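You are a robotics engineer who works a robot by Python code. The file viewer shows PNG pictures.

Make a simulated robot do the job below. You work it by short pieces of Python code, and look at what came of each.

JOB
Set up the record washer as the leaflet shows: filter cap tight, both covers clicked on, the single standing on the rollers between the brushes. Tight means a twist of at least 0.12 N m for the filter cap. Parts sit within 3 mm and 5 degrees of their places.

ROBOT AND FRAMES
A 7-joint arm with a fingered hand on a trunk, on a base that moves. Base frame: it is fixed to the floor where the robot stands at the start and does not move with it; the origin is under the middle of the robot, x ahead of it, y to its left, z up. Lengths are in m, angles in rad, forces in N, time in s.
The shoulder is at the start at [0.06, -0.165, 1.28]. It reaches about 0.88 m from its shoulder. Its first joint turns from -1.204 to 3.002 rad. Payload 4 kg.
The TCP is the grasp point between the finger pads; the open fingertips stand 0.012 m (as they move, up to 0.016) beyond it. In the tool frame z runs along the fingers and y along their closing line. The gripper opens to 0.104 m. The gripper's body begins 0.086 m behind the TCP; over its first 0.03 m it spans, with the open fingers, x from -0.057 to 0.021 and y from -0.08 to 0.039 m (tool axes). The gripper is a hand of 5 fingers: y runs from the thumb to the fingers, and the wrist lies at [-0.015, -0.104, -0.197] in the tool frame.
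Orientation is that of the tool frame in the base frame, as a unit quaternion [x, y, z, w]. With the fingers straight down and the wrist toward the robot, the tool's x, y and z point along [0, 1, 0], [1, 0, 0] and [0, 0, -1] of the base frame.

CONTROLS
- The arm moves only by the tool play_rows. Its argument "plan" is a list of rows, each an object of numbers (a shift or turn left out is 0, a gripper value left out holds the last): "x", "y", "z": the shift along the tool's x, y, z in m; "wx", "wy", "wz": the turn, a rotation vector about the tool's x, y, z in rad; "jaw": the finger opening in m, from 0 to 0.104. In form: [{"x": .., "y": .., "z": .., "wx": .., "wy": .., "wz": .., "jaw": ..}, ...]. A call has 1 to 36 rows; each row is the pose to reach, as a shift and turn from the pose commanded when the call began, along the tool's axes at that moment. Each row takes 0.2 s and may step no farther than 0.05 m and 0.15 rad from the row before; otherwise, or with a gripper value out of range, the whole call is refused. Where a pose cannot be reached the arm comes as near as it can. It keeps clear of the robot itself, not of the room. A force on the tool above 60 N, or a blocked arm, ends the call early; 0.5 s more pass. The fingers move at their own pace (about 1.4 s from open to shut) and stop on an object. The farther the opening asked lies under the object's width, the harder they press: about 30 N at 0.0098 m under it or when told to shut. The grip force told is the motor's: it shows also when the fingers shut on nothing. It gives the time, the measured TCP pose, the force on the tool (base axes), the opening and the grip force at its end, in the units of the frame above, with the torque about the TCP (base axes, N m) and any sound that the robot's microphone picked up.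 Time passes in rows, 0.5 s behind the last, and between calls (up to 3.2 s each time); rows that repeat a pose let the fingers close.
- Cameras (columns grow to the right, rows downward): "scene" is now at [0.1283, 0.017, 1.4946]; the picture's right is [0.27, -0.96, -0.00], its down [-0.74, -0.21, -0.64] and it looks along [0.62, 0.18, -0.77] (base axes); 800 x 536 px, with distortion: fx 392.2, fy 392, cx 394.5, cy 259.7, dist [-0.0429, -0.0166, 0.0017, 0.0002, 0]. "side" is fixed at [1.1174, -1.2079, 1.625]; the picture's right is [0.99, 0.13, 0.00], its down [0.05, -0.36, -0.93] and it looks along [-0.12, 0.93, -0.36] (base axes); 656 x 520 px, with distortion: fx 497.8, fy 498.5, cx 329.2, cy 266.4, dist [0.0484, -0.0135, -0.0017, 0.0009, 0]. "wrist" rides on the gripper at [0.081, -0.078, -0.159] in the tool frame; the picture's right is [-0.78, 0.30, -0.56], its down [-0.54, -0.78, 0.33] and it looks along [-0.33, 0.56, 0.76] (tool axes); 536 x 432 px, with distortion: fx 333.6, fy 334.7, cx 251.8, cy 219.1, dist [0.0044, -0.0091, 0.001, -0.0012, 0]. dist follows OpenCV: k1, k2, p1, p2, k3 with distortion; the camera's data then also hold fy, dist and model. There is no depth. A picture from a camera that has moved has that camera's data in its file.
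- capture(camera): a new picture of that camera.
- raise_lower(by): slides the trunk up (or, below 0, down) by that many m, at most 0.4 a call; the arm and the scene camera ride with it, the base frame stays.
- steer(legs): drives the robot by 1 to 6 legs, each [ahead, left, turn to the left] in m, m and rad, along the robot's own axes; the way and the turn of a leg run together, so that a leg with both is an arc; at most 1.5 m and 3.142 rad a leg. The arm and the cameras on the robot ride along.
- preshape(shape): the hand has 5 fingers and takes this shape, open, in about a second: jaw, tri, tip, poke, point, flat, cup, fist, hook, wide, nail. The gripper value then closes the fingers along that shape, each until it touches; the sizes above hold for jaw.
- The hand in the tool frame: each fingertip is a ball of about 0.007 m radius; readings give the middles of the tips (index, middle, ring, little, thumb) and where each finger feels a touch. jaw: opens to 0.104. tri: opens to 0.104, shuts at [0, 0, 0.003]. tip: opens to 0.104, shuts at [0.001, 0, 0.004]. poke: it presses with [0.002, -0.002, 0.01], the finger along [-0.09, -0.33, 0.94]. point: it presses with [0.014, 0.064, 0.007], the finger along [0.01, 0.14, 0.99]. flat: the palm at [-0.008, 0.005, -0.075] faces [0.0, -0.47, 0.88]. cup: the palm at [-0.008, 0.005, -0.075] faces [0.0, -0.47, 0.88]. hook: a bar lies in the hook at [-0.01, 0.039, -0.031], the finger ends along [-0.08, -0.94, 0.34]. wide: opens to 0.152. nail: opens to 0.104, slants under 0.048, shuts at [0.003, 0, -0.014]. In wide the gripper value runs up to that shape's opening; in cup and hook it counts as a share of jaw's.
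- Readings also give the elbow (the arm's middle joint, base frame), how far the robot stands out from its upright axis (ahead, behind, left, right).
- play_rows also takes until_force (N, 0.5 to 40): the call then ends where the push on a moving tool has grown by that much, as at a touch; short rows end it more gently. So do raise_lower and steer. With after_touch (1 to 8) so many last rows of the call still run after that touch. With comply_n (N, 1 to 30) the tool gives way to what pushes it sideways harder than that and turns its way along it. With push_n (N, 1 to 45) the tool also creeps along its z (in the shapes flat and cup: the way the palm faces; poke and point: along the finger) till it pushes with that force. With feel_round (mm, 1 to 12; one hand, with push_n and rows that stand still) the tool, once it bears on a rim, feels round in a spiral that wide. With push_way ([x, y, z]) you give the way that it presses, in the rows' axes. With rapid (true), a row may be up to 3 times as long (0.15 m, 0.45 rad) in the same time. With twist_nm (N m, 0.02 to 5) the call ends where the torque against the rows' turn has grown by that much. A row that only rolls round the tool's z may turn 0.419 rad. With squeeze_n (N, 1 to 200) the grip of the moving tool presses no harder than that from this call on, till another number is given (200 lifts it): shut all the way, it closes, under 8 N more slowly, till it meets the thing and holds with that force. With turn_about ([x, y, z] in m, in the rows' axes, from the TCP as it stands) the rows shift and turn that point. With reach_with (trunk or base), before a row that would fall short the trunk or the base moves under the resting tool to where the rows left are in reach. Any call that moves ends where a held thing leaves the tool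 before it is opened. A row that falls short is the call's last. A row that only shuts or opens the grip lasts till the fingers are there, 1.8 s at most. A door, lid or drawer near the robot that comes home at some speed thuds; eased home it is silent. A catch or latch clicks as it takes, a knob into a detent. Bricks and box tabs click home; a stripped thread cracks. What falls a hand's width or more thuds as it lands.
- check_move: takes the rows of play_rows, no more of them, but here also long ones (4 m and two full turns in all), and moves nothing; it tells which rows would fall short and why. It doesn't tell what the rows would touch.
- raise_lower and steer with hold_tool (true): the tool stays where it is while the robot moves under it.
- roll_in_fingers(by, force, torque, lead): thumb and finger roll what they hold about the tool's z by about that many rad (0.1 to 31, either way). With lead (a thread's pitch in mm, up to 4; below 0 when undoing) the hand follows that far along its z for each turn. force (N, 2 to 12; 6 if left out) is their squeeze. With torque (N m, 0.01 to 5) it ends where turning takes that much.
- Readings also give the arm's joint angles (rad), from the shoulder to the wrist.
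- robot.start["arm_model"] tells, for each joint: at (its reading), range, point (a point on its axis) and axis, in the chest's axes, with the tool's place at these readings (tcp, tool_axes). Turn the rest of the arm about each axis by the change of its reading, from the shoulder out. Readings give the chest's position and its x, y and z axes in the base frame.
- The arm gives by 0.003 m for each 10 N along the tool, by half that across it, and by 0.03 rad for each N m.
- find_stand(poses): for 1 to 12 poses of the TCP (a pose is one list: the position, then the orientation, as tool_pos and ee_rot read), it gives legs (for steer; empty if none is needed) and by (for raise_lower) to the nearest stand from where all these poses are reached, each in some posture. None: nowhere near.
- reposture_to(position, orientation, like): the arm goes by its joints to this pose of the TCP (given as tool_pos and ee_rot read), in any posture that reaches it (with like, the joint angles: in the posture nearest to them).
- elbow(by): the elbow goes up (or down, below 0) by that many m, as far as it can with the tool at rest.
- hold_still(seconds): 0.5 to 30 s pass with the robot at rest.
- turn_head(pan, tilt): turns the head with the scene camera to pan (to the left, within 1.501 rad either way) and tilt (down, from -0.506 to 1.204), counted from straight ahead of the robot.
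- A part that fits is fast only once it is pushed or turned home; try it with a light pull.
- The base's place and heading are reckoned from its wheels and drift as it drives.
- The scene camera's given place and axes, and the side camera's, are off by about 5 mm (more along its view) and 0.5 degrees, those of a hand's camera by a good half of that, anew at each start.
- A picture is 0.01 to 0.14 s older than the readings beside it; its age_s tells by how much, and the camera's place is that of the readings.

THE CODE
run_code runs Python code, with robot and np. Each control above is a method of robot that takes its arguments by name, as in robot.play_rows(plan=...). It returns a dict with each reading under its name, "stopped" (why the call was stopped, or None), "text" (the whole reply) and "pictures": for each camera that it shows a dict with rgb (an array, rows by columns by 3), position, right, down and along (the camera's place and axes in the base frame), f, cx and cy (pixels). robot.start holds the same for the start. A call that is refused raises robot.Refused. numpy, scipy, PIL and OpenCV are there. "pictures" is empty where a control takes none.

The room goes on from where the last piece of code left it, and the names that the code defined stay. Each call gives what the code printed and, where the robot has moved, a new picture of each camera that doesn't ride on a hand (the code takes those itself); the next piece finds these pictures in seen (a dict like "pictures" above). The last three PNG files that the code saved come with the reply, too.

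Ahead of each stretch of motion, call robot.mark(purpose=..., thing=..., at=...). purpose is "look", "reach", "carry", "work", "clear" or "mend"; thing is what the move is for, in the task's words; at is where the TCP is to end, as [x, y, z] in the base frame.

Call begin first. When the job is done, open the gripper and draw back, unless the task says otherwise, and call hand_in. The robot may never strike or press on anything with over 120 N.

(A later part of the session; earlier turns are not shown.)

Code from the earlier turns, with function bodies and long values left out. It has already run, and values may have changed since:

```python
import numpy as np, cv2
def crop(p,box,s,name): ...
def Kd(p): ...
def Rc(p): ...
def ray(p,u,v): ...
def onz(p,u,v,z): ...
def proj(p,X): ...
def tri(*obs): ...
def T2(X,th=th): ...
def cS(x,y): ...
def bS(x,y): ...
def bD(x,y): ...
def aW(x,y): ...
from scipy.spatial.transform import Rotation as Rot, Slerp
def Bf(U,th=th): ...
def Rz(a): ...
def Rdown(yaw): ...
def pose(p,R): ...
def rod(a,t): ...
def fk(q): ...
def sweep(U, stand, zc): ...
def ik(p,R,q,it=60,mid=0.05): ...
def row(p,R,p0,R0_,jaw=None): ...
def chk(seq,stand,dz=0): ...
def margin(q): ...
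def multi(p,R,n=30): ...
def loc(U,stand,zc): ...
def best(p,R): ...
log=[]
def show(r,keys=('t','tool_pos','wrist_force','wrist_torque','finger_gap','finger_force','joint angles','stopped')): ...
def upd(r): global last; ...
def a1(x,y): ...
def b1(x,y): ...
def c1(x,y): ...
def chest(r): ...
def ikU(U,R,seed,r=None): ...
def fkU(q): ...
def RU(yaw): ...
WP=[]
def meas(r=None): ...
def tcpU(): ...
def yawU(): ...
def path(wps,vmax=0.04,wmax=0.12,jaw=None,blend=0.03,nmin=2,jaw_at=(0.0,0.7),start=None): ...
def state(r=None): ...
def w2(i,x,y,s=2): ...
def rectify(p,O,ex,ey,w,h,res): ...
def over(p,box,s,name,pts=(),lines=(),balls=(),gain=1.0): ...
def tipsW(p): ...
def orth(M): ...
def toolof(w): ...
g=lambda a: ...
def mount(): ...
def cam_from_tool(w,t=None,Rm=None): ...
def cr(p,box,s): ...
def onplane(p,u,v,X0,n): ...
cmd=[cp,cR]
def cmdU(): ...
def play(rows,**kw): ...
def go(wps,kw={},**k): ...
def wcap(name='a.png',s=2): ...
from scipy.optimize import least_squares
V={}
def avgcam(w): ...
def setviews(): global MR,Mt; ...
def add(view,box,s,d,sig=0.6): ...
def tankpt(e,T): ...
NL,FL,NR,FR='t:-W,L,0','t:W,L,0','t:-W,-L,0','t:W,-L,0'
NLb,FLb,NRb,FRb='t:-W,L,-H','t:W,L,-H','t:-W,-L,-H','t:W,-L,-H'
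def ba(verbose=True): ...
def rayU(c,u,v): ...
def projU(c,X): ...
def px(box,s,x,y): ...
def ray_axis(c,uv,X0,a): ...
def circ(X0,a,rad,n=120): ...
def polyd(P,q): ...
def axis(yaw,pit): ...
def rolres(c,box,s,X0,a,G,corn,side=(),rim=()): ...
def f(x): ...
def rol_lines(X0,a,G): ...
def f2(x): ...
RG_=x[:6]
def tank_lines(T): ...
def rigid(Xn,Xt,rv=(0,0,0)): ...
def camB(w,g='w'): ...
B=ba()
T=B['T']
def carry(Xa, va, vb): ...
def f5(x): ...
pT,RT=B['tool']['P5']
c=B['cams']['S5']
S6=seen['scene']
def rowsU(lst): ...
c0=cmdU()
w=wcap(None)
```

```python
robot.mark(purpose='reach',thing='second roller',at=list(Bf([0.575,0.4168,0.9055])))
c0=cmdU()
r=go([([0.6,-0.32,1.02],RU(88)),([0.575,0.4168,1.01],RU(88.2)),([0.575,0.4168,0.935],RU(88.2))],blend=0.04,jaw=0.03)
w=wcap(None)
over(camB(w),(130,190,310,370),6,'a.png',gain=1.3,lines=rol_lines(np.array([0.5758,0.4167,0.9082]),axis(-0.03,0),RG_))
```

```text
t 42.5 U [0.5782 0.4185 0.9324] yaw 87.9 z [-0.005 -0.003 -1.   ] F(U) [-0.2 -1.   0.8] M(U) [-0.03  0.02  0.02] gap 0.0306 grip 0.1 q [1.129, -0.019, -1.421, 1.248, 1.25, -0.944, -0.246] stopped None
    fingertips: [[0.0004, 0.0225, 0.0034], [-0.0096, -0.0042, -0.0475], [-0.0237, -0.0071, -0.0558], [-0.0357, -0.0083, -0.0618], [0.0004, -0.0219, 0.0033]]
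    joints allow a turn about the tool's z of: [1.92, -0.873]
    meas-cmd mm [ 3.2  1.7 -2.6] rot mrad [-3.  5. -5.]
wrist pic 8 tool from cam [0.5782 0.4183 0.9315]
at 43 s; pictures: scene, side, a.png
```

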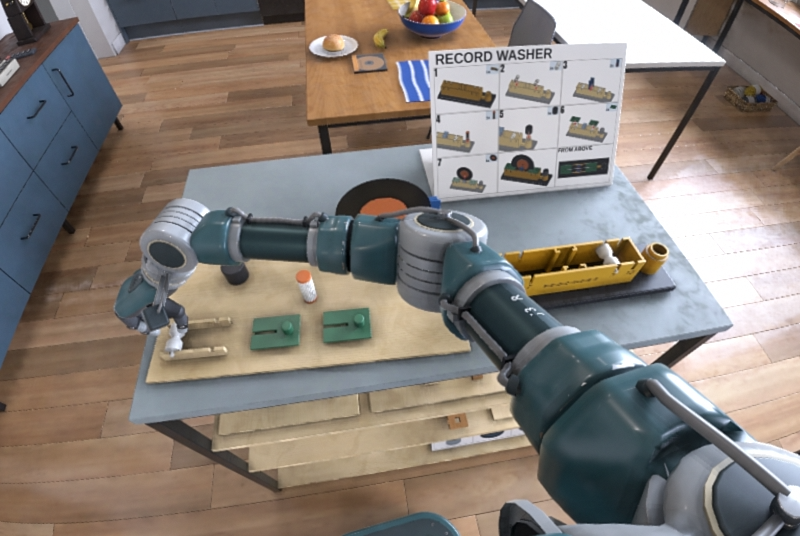

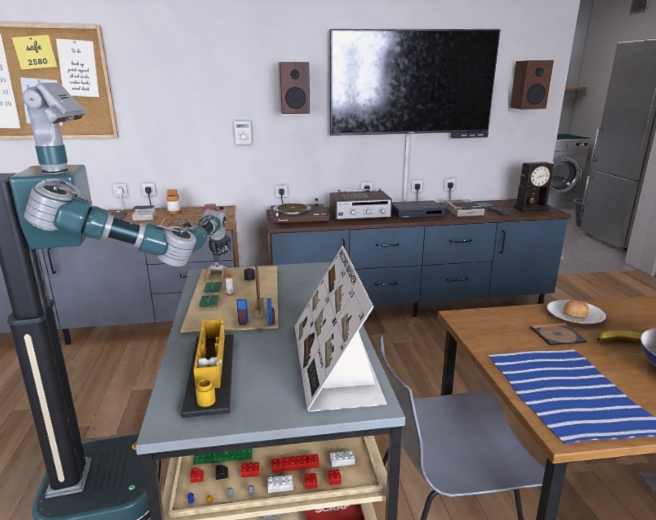

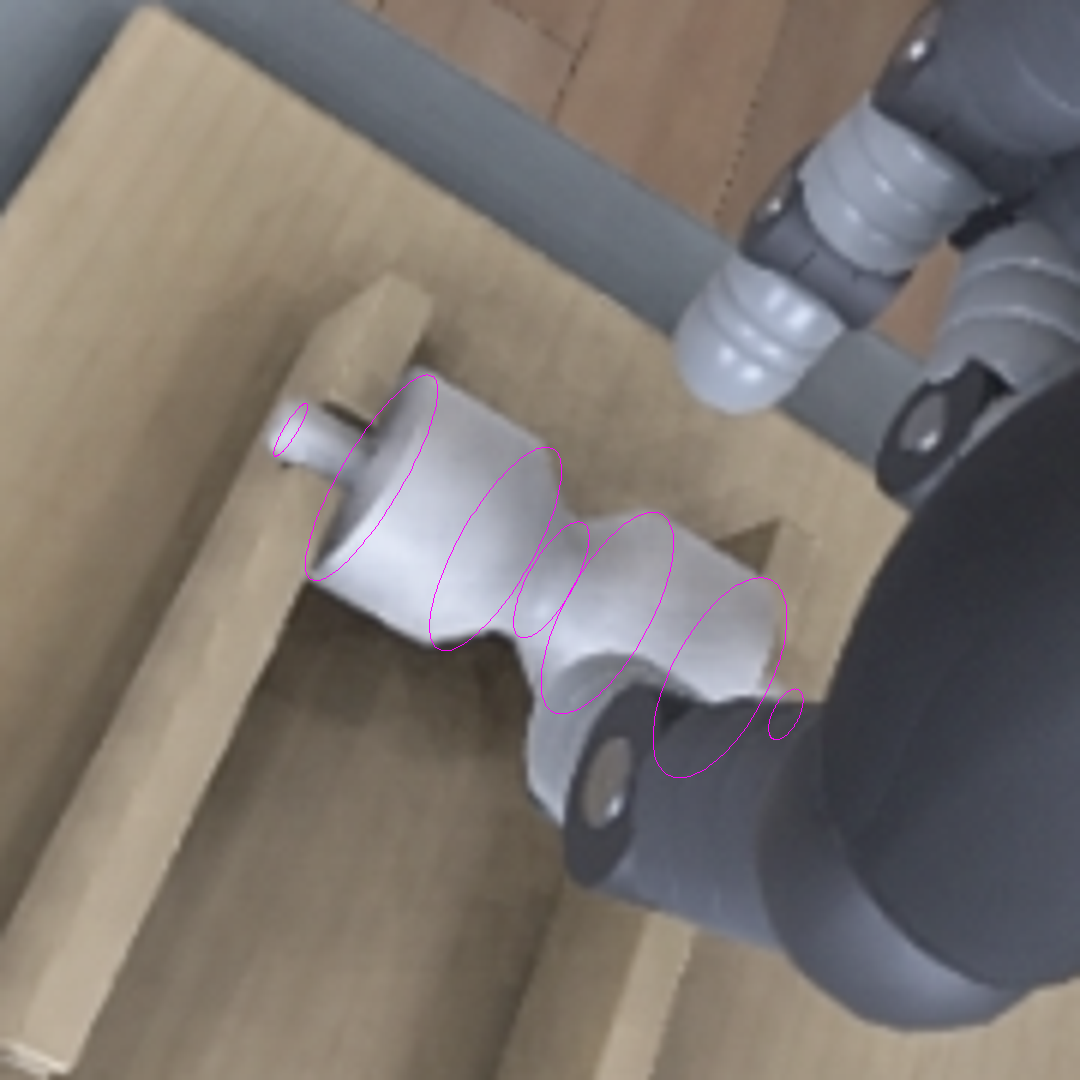

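```python
def sync(w=None):
    p,R=meas()
    if w is not None:
        p2,R2=toolof(w);p=(p+p2)/2;R=orth(R+R2)
    cmd[0],cmd[1]=p,R
def play(rows,**kw):
    r=upd(robot.play_rows(plan=rows,**kw))
    dv=lambda l:(np.array([l.get(k,0) for k in 'xyz']),np.array([l.get(k,0) for k in('wx','wy','wz')]))
    if 'comply_n' in kw or (r['stopped'] and 'on the row' not in r['stopped'] and 'push_n' not in kw): cmd[0],cmd[1]=meas(r)
    elif r['stopped'] and 'push_n' not in kw:
        D_=np.array([np.zeros(6)]+[np.r_[dv(l)] for l in rows]);t=np.linspace(0,len(rows),len(rows)*50+1)
        Di=np.array([np.interp(t,np.arange(len(D_)),D_[:,j]) for j in range(6)]).T
        pm,Rm=meas(r);m=np.r_[cmd[1].T@(pm-cmd[0]),Rot.from_matrix(cmd[1].T@Rm).as_rotvec()]
        i=np.argmin((((Di-m)*[1,1,1,.1,.1,.1])**2).sum(1))
        cmd[0]=cmd[0]+cmd[1]@Di[i,:3];cmd[1]=cmd[1]@Rot.from_rotvec(Di[i,3:]).as_matrix()
    else:
        d,w=dv(rows[-1]);cmd[0]=cmd[0]+cmd[1]@d;cmd[1]=cmd[1]@Rot.from_rotvec(w).as_matrix()
        if 'push_n' in kw: cmd[0]=meas(r)[0]
    log[-1]['cmd']=(cmd[0].copy(),cmd[1].copy())
    state();print('    meas-cmd mm',(1000*T2(meas()[0]-cmd[0])).round(1),'rot mrad',(1000*T2(Rot.from_matrix(meas()[1]@cmd[1].T).as_rotvec())).round(0));return r
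sync(WP[-1])
r=go([([0.575,0.4172,0.925],RU(88.2)),([0.575,0.4172,0.9052],RU(88.2))],vmax=0.008,blend=0.003,kw=dict(until_force=3))
if not r['stopped']:
    r=play([{'jaw':0.0}],squeeze_n=10)
w=wcap(None)
over(camB(w),(130,190,310,370),6,'a.png',gain=1.3)
```

```text
t 44.9 U [0.5748 0.4149 0.9039] yaw 88.4 z [ 0.006 -0.003 -1.   ] F(U) [0.  0.5 0.7] M(U) [-0.01 -0.01 -0.02] gap 0.0306 grip 0.0 q [1.086, -0.019, -1.438, 1.223, 1.227, -0.904, -0.279] stopped None
    fingertips: [[0.0004, 0.0225, 0.0034], [-0.0096, -0.0042, -0.0475], [-0.0237, -0.0071, -0.0558], [-0.0357, -0.0083, -0.0618], [0.0004, -0.0219, 0.0033]]
    joints allow a turn about the tool's z of: [1.92, -0.873]
    meas-cmd mm [-0.2 -2.3 -1.3] rot mrad [-3. -6.  3.]
t 46.8 U [0.5751 0.4153 0.9035] yaw 88.3 z [ 0.003 -0.007 -1.   ] F(U) [ 0.9  1.5 -0.4] M(U) [-0.   -0.01 -0.08] gap 0.011 grip 10.2 q [1.086, -0.019, -1.44, 1.223, 1.225, -0.904, -0.278] stopped None
    mean force: [0.21, 0.59, -0.06]
    fingertips: [[0.0023, 0.0104, 0.0036], [-0.0093, -0.003, -0.0533], [-0.0251, -0.0078, -0.0614], [-0.0362, -0.0077, -0.0669], [0.0014, -0.012, 0.002]]
    touch: [[0.0031, 0.0072, 0.0005], -, -, -, [-0.0002, -0.0066, 0.0]]
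    joints allow a turn about the tool's z of: [1.92, -0.873]
    meas-cmd mm [ 0.1 -1.9 -1.7] rot mrad [-7. -3.  1.]
wrist pic 9 tool from cam [0.5749 0.4154 0.9055]
at 47 s; pictures: scene, side, a.png
```

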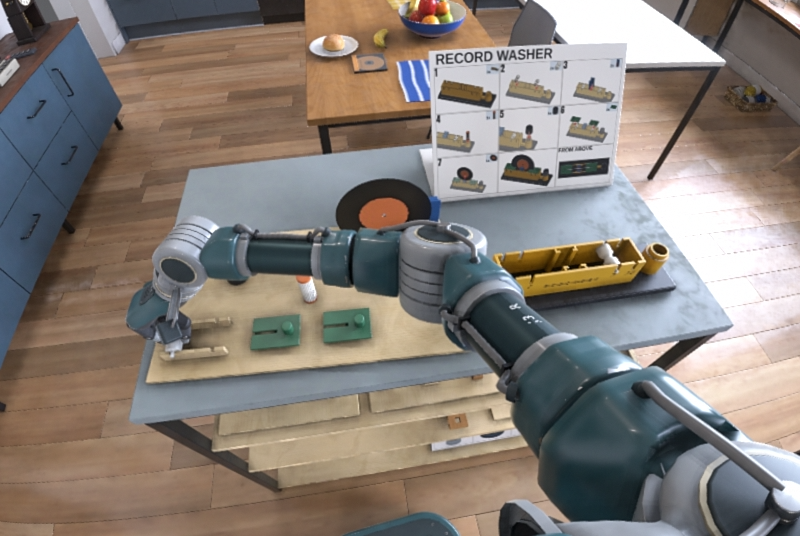

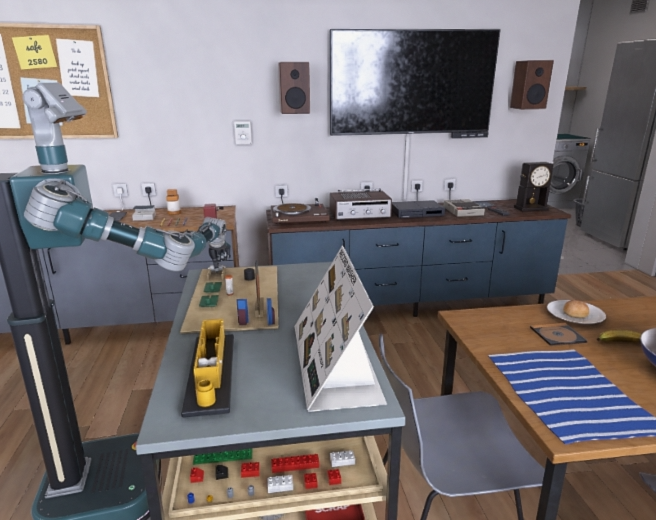

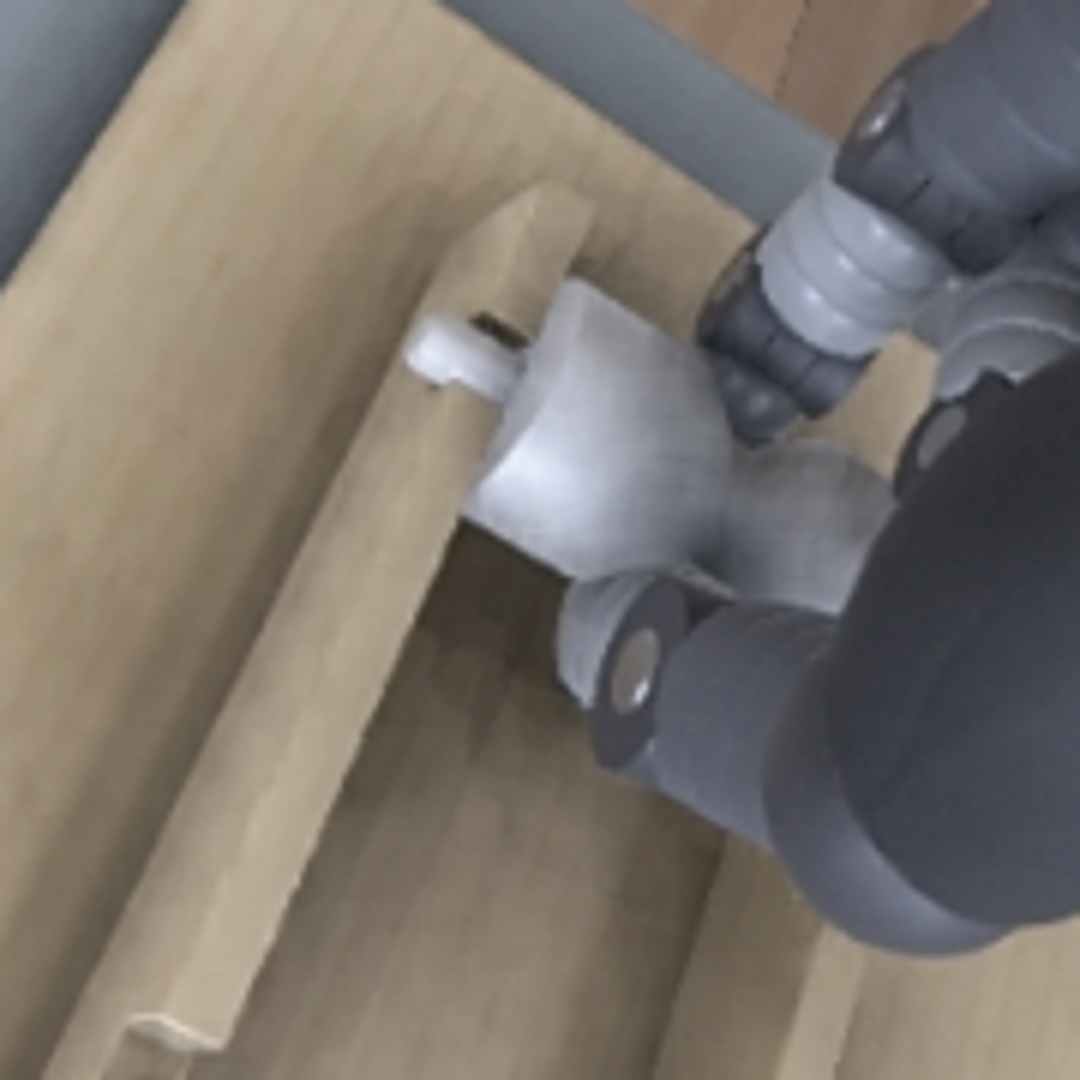

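```python
def scap(): 
    return robot.capture(camera='scene')['pictures']['scene'],robot.capture(camera='side')['pictures']['side']
robot.mark(purpose='carry',thing='second roller',at=list(Bf([0.602,-0.185,0.93])))
c0=cmdU()
r=go([([c0[0],c0[1],1.0],None),([0.59,0.0,1.02],RU(89)),([0.602,-0.185,1.02],RU(89)),([0.602,-0.185,0.974],RU(89))],blend=0.035)
w=wcap(None);S7,D7=scap()
over(camB(w),(120,120,330,370),4.5,'a.png',gain=1.3)
over(WP[-1],(185,205,305,325),8,'b.png',gain=1.3)
over(S7,(480,225,570,305),12,'c.png',gain=1.3)
```

```text
t 51.9 U [ 0.6021 -0.1844  0.9762] yaw 88.8 z [-0.    -0.002 -1.   ] F(U) [-0.5  0.1 -0.3] M(U) [-0.02 -0.04 -0.01] gap 0.0076 grip 4.6 q [0.916, 1.332, -1.089, 1.576, 2.059, -1.239, -1.388] stopped None
    fingertips: [[0.0022, 0.0035, 0.003], [-0.0082, -0.0033, -0.0562], [-0.0248, -0.005, -0.0637], [-0.0357, -0.006, -0.0693], [0.0008, -0.0094, 0.0018]]
    touch: [[0.0022, 0.0084, -0.0118], -, -, -, -]
    joints allow a turn about the tool's z of: [3.665, -2.094]
    meas-cmd mm [0.1 0.6 2.2] rot mrad [-2.  0. -3.]
wrist pic 10 tool from cam [ 0.6032 -0.185   0.9756]
at 52 s; pictures: scene, side, a.png, b.png, c.png
```

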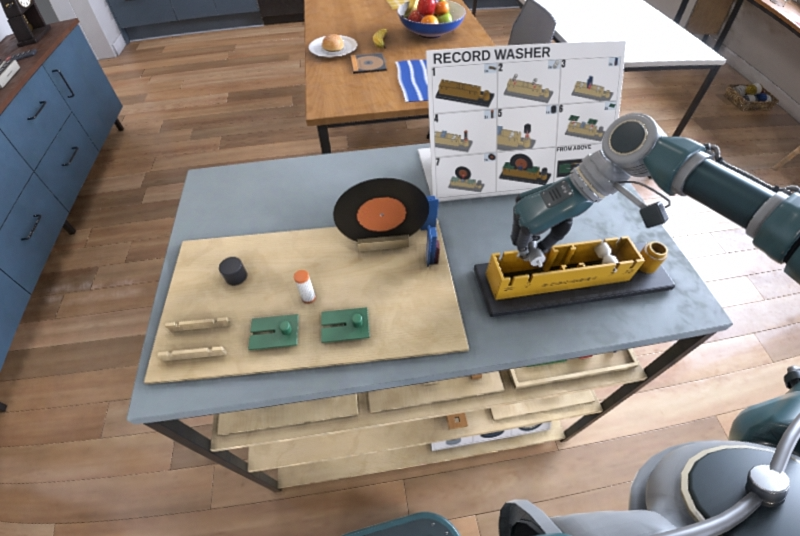

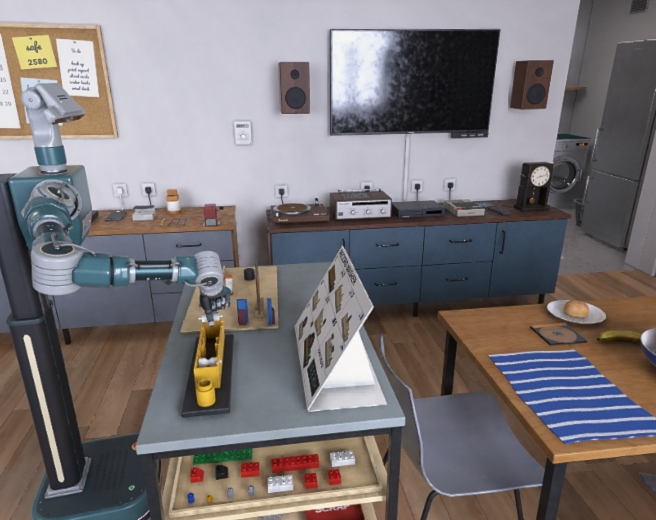

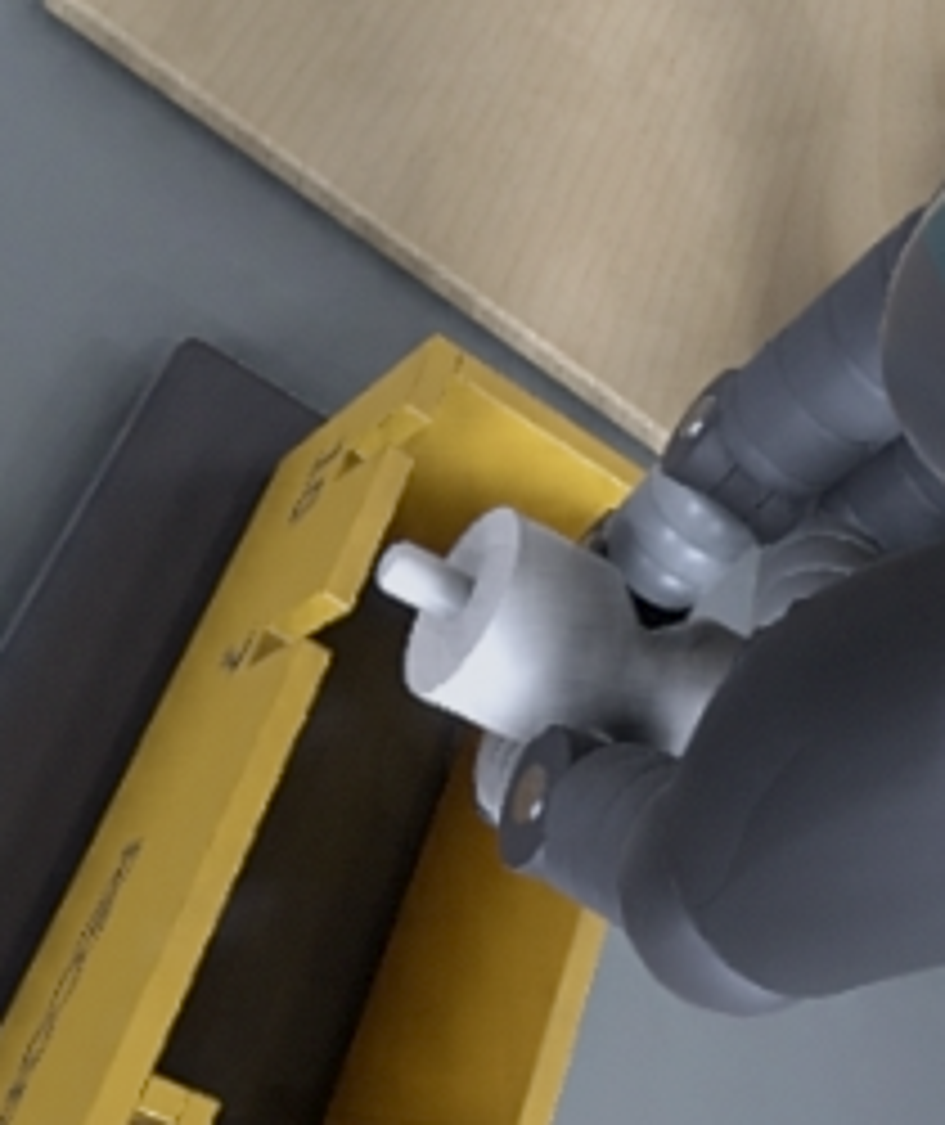

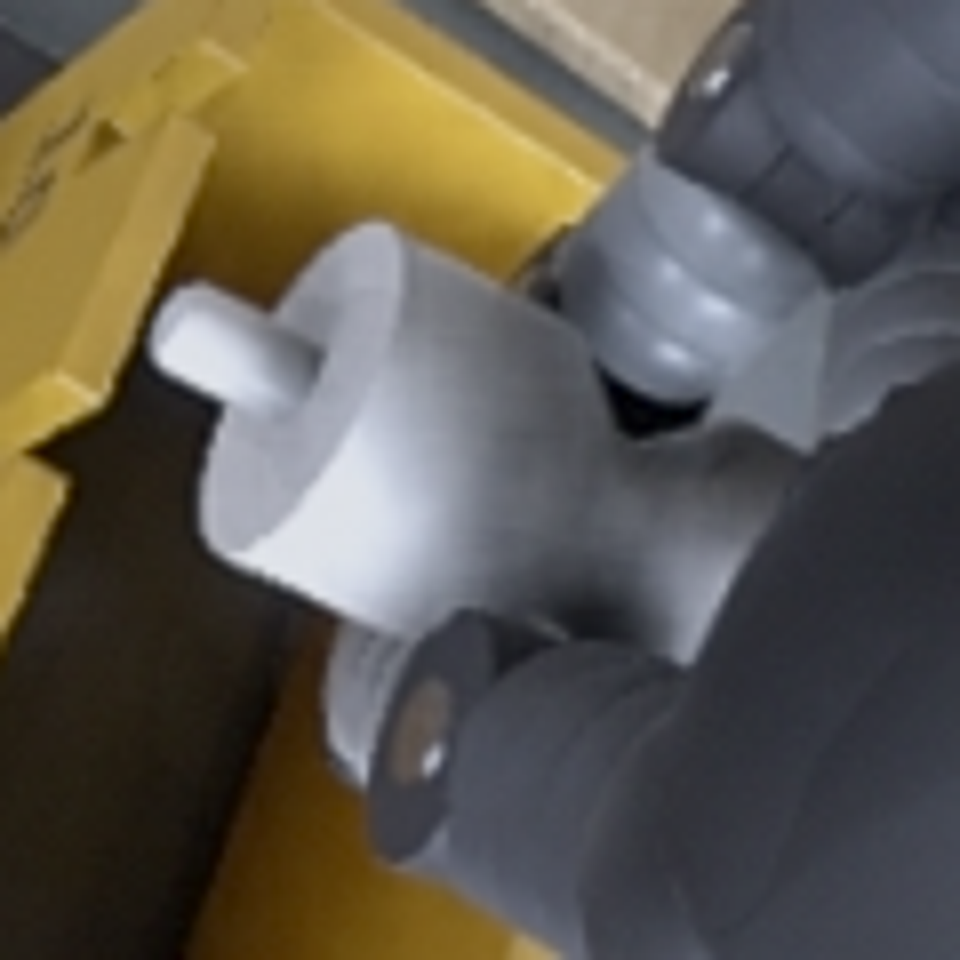

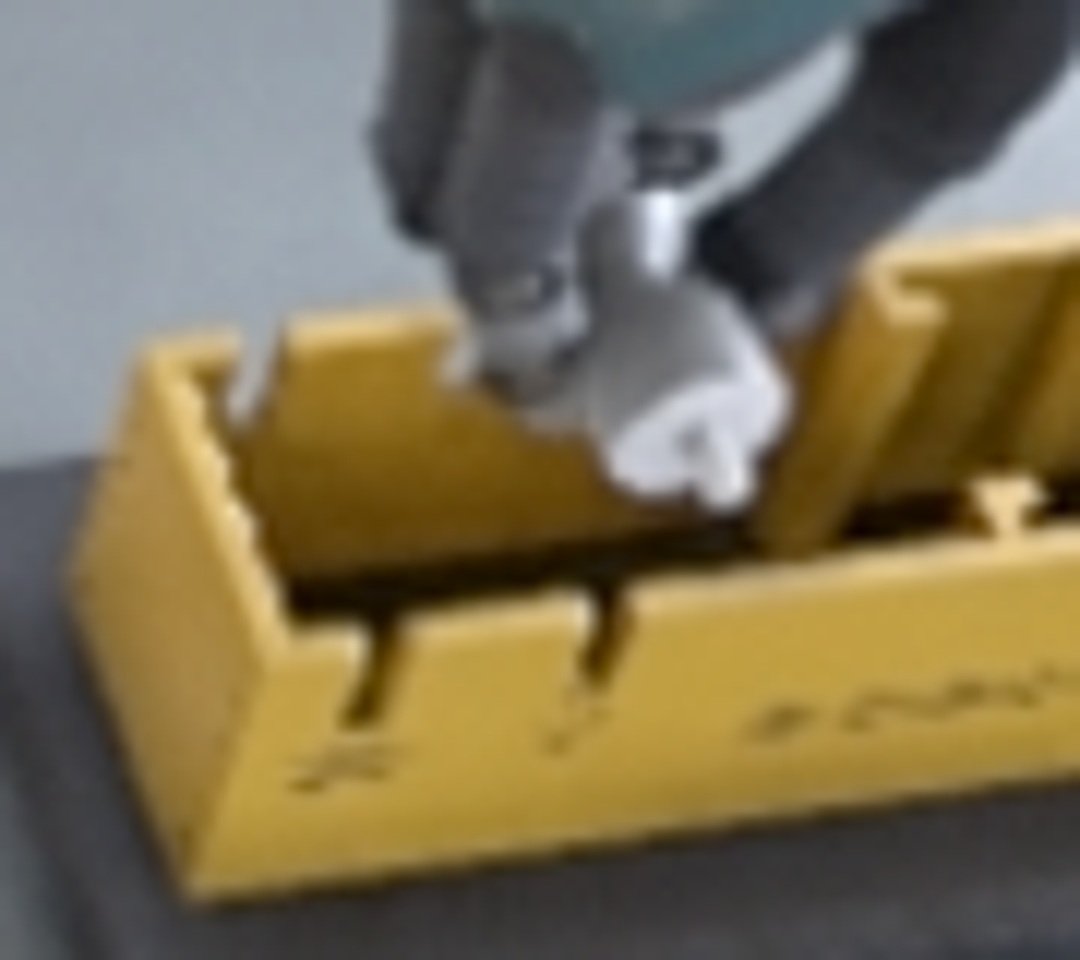

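```python
setviews();V['S7']=(S7,'s',0)
add('P10',(120,120),4.5,{NL:(438,333),NLb:(279,464),'t:-W,s1+sw,0':(323,591),'t:-W+t,s1+sw,0':(352,608),'t:-W,s1-sw,0':(303,636),'t:-W+t,s1-sw,0':(333,654),'t:-W,s2+sw,0':(407,403),'t:-W+t,s2+sw,0':(433,421),'t:-W+t,s2-sw,0':(415,457),'t:-W+t+cd,c1,0':(221,1104),'t:-W+t,c1,0':(158,1073),'t:-W,s1-sw,-sd':(243,668)},0.5)
add('P7',(90,190),5,{NRb:(193,827),NR:(333,799),FR:(781,979),'t:W-t,-L+t,0':(757,921),'t:-W+t,-L+t,0':(393,773),FRb:(567,968),'t:-W+t,-s2+sw,0':(445,623),'t:-W+t,-s2-sw,0':(422,688),'t:W,-s2-sw,0':(812,853),'t:W,-s1+sw,0':(882,540),'t:-W+t+cd,-c2,0':(746,12),'t:-W+t+cd,-c1,0':(727,57)},0.5)
add('P6',(130,190),6,{NRb:(107,938),NR:(358,874),'t:-W+t,-L+t,0':(440,837),'t:-W+t,-s2+sw,0':(510,615),'t:-W,-s2+sw,0':(459,589),'t:-W+t,-s2-sw,0':(478,706),'t:-W,-s1+sw,0':(586,228),'t:-W,-s1-sw,0':(558,299),'t:W,-s2-sw,0':(1032,963)},0.5)
add('S7',(480,225),12,{NL:(268,662),FL:(143,345),NLb:(188,905),FLb:(68,575),'t:-W+t/2,s1,0':(608,597),'t:-W+t/2,s2,0':(383,628),'t:W-t/2,s2,0':(262,333)},0.4)
B=ba(False);T=B['T'];print({k:round(float(v),4) for k,v in T.items()},B['x'][:6]*1000)
c10=B['cams']['P10'];pT,RT=B['tool']['P10']
def f10(x):
    X0=x[:3];a=axis(x[3],x[4]);G=RG_
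    o=rolres(c10,(185,205),8,X0,a,G,[('e',388,220),('e',210,550),('c',575,325),('w',637,440),('C',745,423),('p',208,282),('p',150,360)],[(810,452),(400,635),(480,272),(310,597)],[(404,270),(382,365),(330,460),(270,533),(198,505),(212,435),(300,285),(345,235)])
    o+=list((projU(B['cams']['S7'],X0-a*G[1])[0]-px((480,225),12,695,438))/0.4)
    o+=list((projU(B['cams']['S7'],X0-a*G[5])[0]-px((480,225),12,727,492))/0.6)
    return np.array(o)
s=least_squares(f10,[0.601,-0.184,0.988,0,0],x_scale=0.001,loss='soft_l1');x10=s.x
print(x10[:3],np.degrees(x10[3:]),s.fun[-4:],'in tool',RT.T@(Bf(x10[:3])-pT),'target',tankpt('0,s1,0',T))
L_=rol_lines(x10[:3],axis(*x10[3:]),RG_)
over(B['cams']['S7'],(480,225,570,305),12,'b.png',lines=L_+tank_lines(T),gain=1.3)
over(c10,(130,190,310,370),6,'a.png',lines=L_+tank_lines(T),gain=1.3)
c=dict(B['cams']['D']);c['rgb']=D7['rgb'];over(c,(185,295,240,345),16,'c.png',lines=L_+tank_lines(T)[:2])
```

```text
{'cu': 0.6011, 'cv': -0.2626, 'zt': 0.9571, 'yaw': 0.0038, 'L': 0.1298, 'W': 0.0287, 't': 0.0046, 'H': 0.0605, 's1': 0.0792, 's2': 0.1122, 'sw': 0.0036, 'sd': 0.0173, 'c1': 0.0203, 'cd': 0.009, 'c2': 0.0118, 'zb': 0.8881, 'nl': 0.1784, 'nz': 0.0088} [-0.0698  1.4562 -5.9625 -2.5606 -3.1954  1.4837]
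[ 0.6008 -0.1864  0.9914] [3.6633 0.8456] [ 1.0161 -2.4663  0.5178 -1.2136] in tool [ 0.0026 -0.0004 -0.0157] target [ 0.6008 -0.1833  0.9571]
at 52 s; pictures: b.png, a.png, c.png
```

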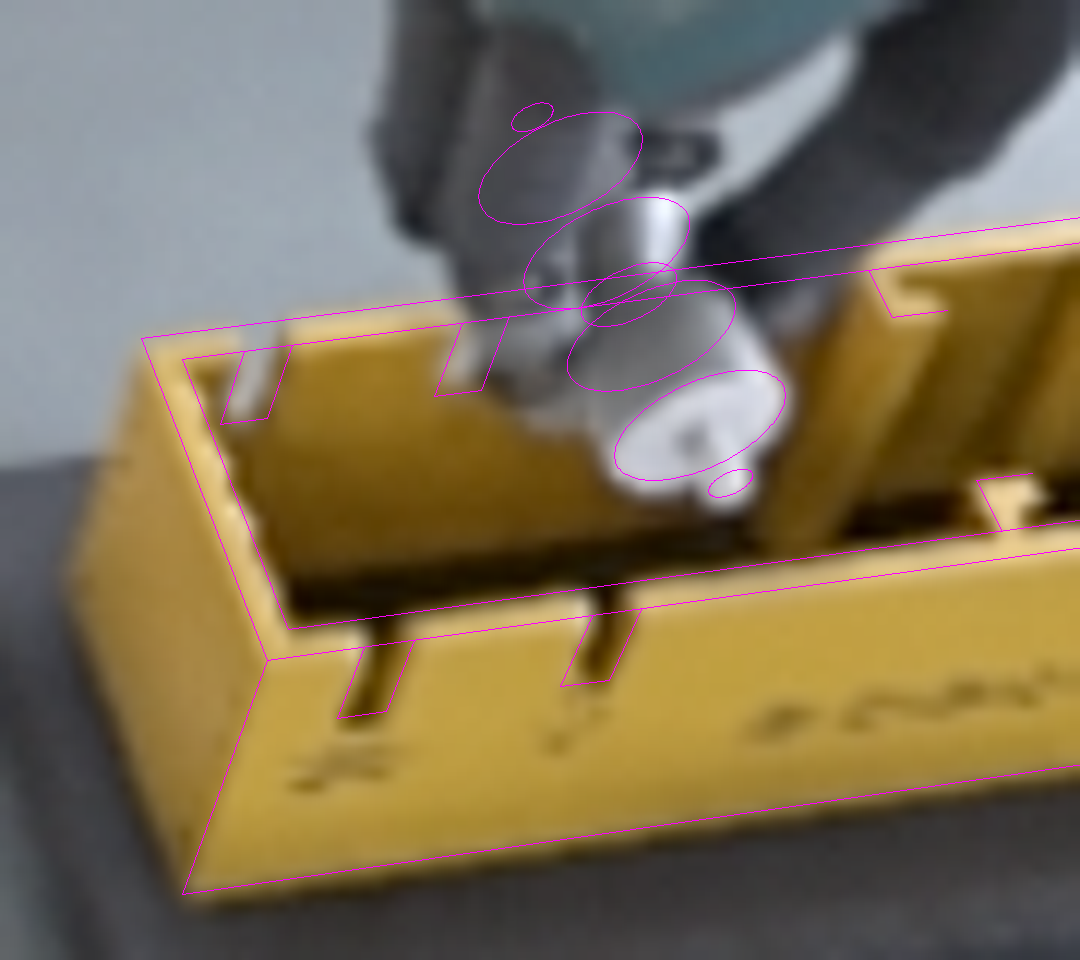

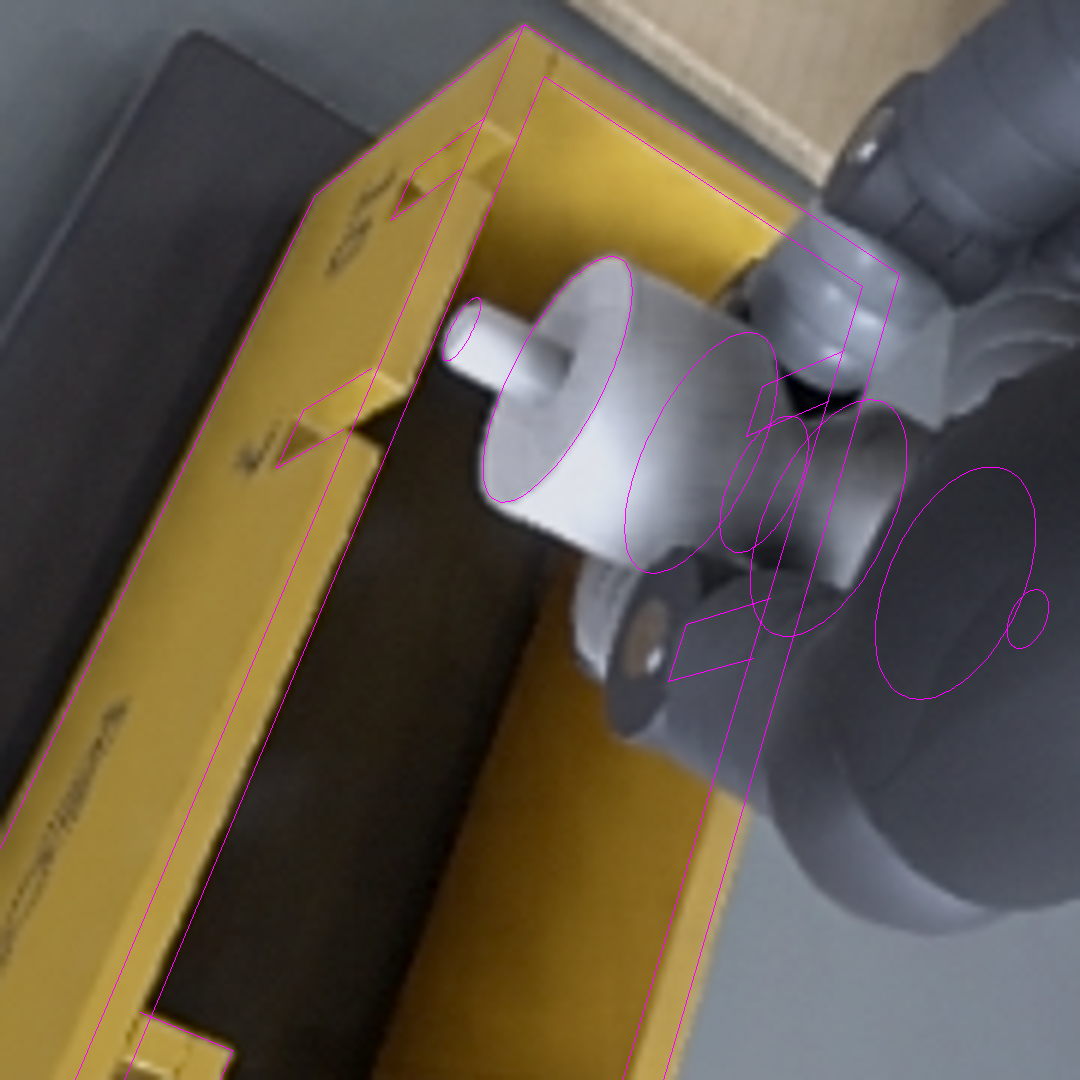

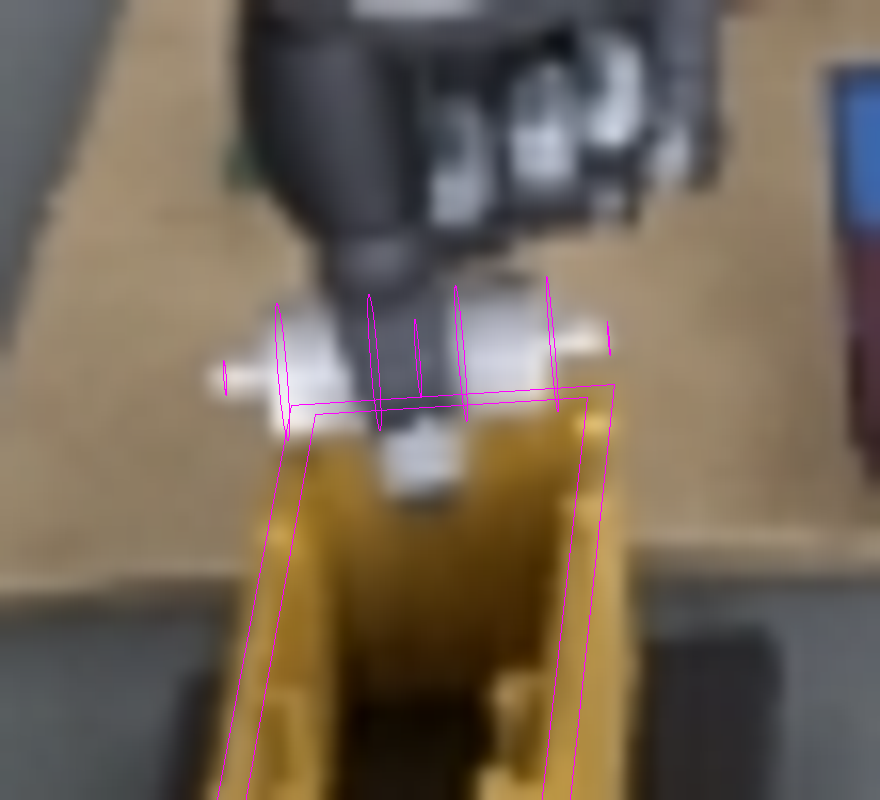

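```python
tgt=tankpt('0,s1,0.0145',T)
U,R=rigid([0.6006,-0.186,0.9905],tgt,(0,0.8,-3.3))
r=go([(U,R)],vmax=0.01,kw=dict(until_force=3))
w=wcap(None);S8,D8=scap();setviews()
def track(pa,pb,uv,guess=None,win=15):
    a=g(pa['rgb']).astype(np.uint8);b=g(pb['rgb']).astype(np.uint8)
    p1,st_,er=cv2.calcOpticalFlowPyrLK(a,b,np.float32(uv).reshape(-1,1,2),None if guess is None else np.float32(guess).reshape(-1,1,2),winSize=(win,win),maxLevel=0 if guess is not None else 1,flags=0 if guess is None else cv2.OPTFLOW_USE_INITIAL_FLOW)
    return p1[:,0],er[:,0]
L_=rol_lines(tgt,axis(0.004,0),RG_)
over(camB(w),(130,150,330,370),5,'a.png',lines=L_+tank_lines(T),gain=1.3)
over(camB(S8,'s'),(480,225,570,305),12,'b.png',lines=L_+tank_lines(T),gain=1.3)
c=dict(B['cams']['D']);c['rgb']=D8['rgb'];over(c,(185,295,240,345),16,'c.png',lines=L_+tank_lines(T)[:2])
```

```text
t 53.4 U [ 0.603  -0.1834  0.9563] yaw 85.6 z [-0.011  0.004 -1.   ] F(U) [-0.3  0.4 -0.3] M(U) [-0.03 -0.02  0.03] gap 0.0076 grip 5.0 q [0.911, 1.326, -1.147, 1.567, 2.068, -1.162, -1.372] stopped None
    fingertips: [[0.0022, 0.0035, 0.003], [-0.0082, -0.0033, -0.0562], [-0.0248, -0.005, -0.0637], [-0.0357, -0.006, -0.0693], [0.0008, -0.0094, 0.0018]]
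    touch: [[0.0017, 0.0078, -0.013], -, -, -, -]
    joints allow a turn about the tool's z of: [3.665, -2.094]
    meas-cmd mm [ 1.  -1.1  1.2] rot mrad [ 4. -2. -2.]
wrist pic 11 tool from cam [ 0.602  -0.1839  0.9561]
at 53 s; pictures: scene, side, a.png, b.png, c.png
```

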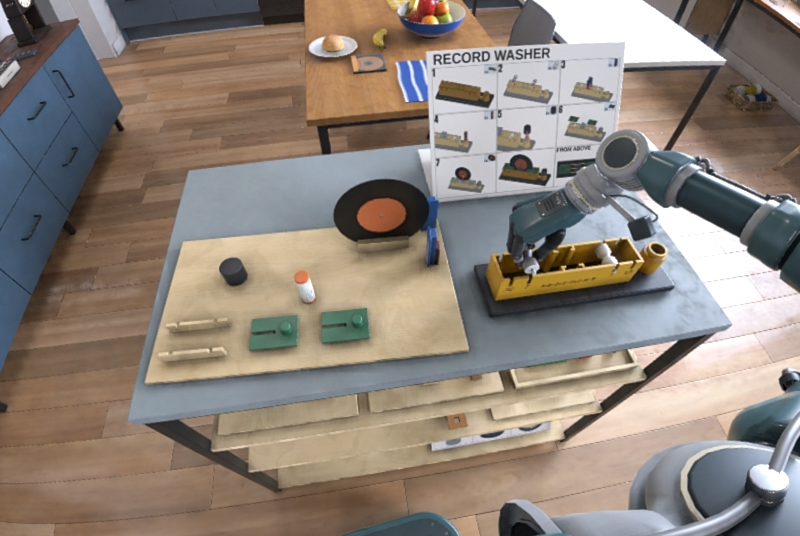

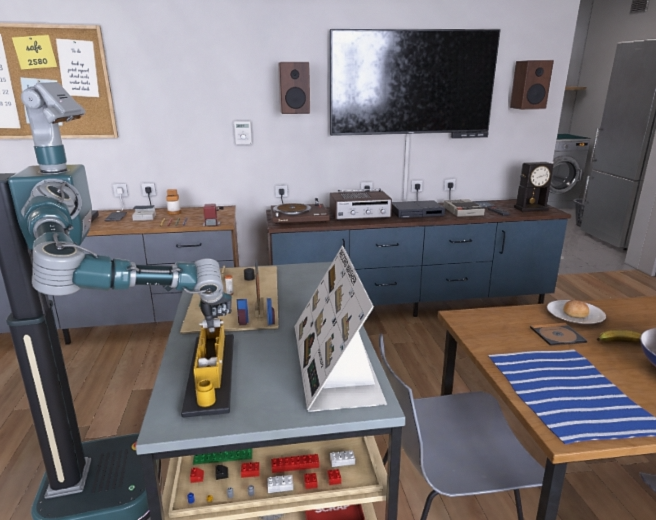

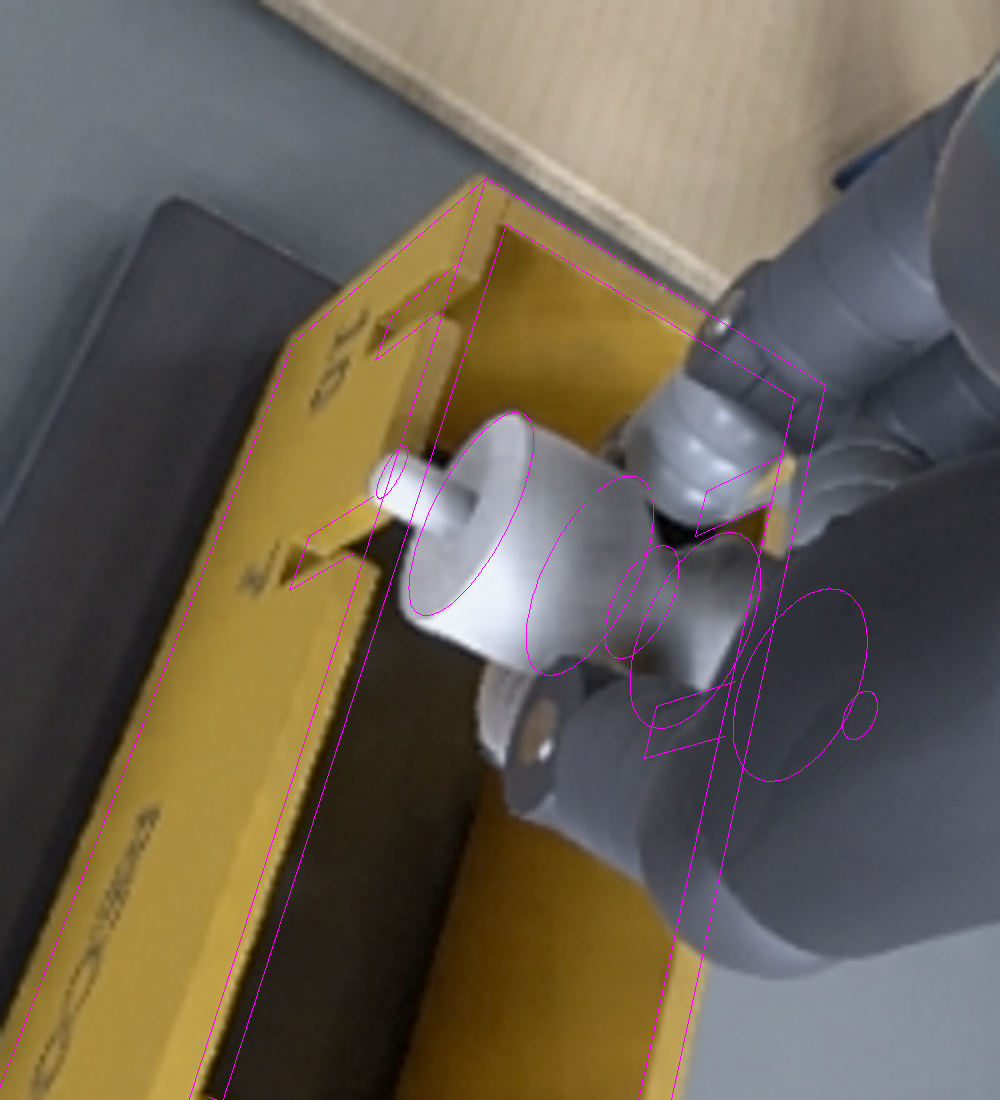

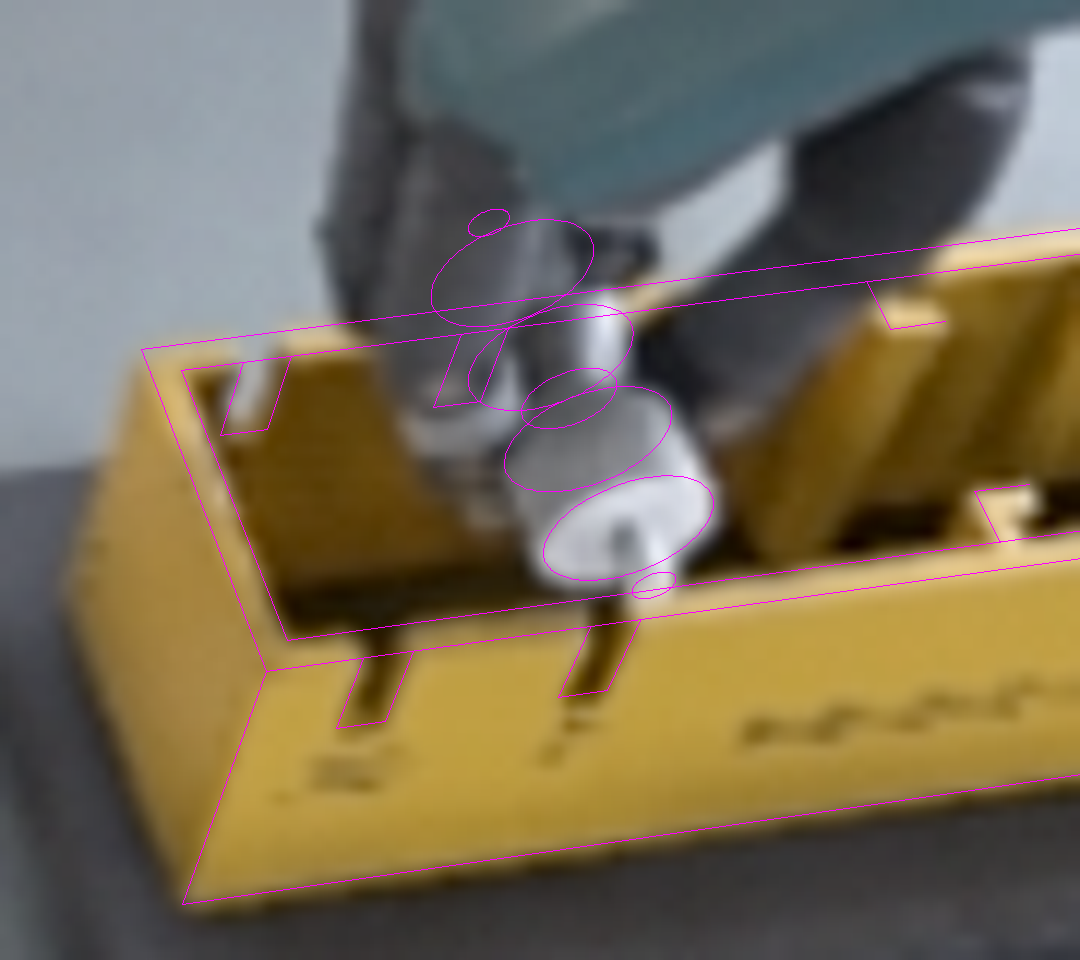

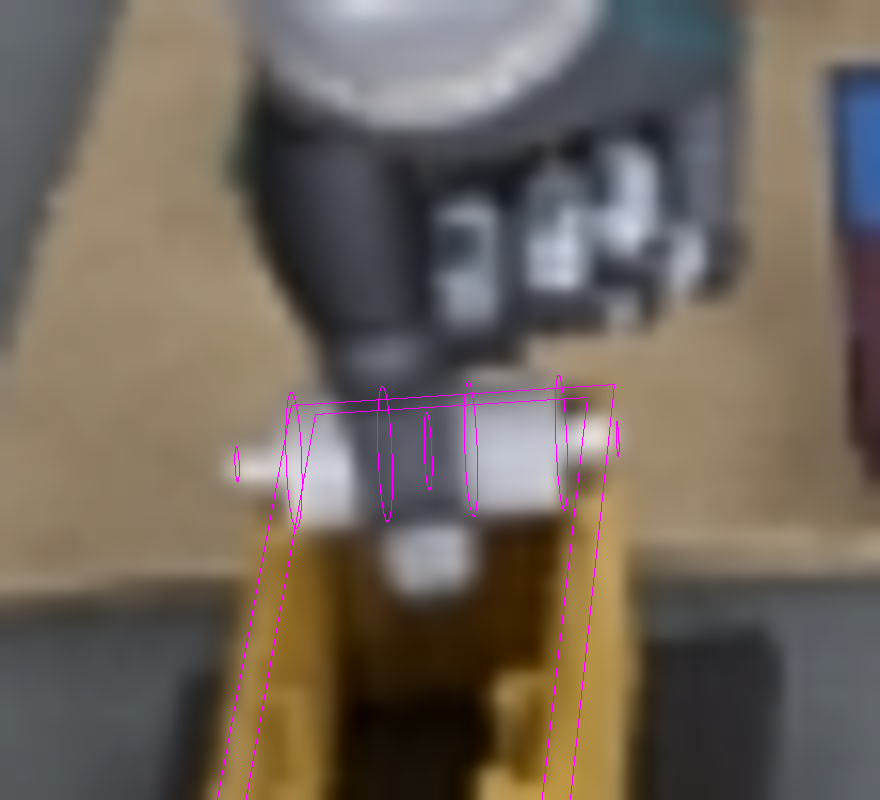

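```python
c0=cmdU()+[0.0,0.0008,0]
r=go([(c0+[0,0,-0.002],None),(c0+[0,0,-0.0295],None)],vmax=0.004,blend=0.001,kw=dict(until_force=3))
w=wcap(None);S8,D8=scap()
over(camB(w),(130,150,330,370),5,'a.png',gain=1.3)
over(D8,(185,305,240,355),16,'c.png')
```

```text
t 55.9 U [ 0.6036 -0.1825  0.9267] yaw 85.6 z [-0.009  0.004 -1.   ] F(U) [ 2.1 -1.2  1. ] M(U) [ 0.03 -0.02 -0.01] gap 0.0076 grip 6.0 q [0.86, 1.299, -1.157, 1.534, 2.065, -1.114, -1.415] stopped None
    fingertips: [[0.0014, 0.0042, 0.0014], [-0.0082, -0.0033, -0.0562], [-0.0248, -0.005, -0.0637], [-0.0357, -0.006, -0.0693], [0.0008, -0.0094, 0.0018]]
    touch: [[0.0041, 0.0078, -0.012], -, [-0.0272, 0.0102, -0.0369], -, -]
    joints allow a turn about the tool's z of: [0.873, -2.094]
    meas-cmd mm [ 1.6 -0.9  1.1] rot mrad [ 3. -4. -2.]
wrist pic 12 tool from cam [ 0.601  -0.1825  0.926 ]
at 56 s; pictures: scene, side, a.png, c.png
```

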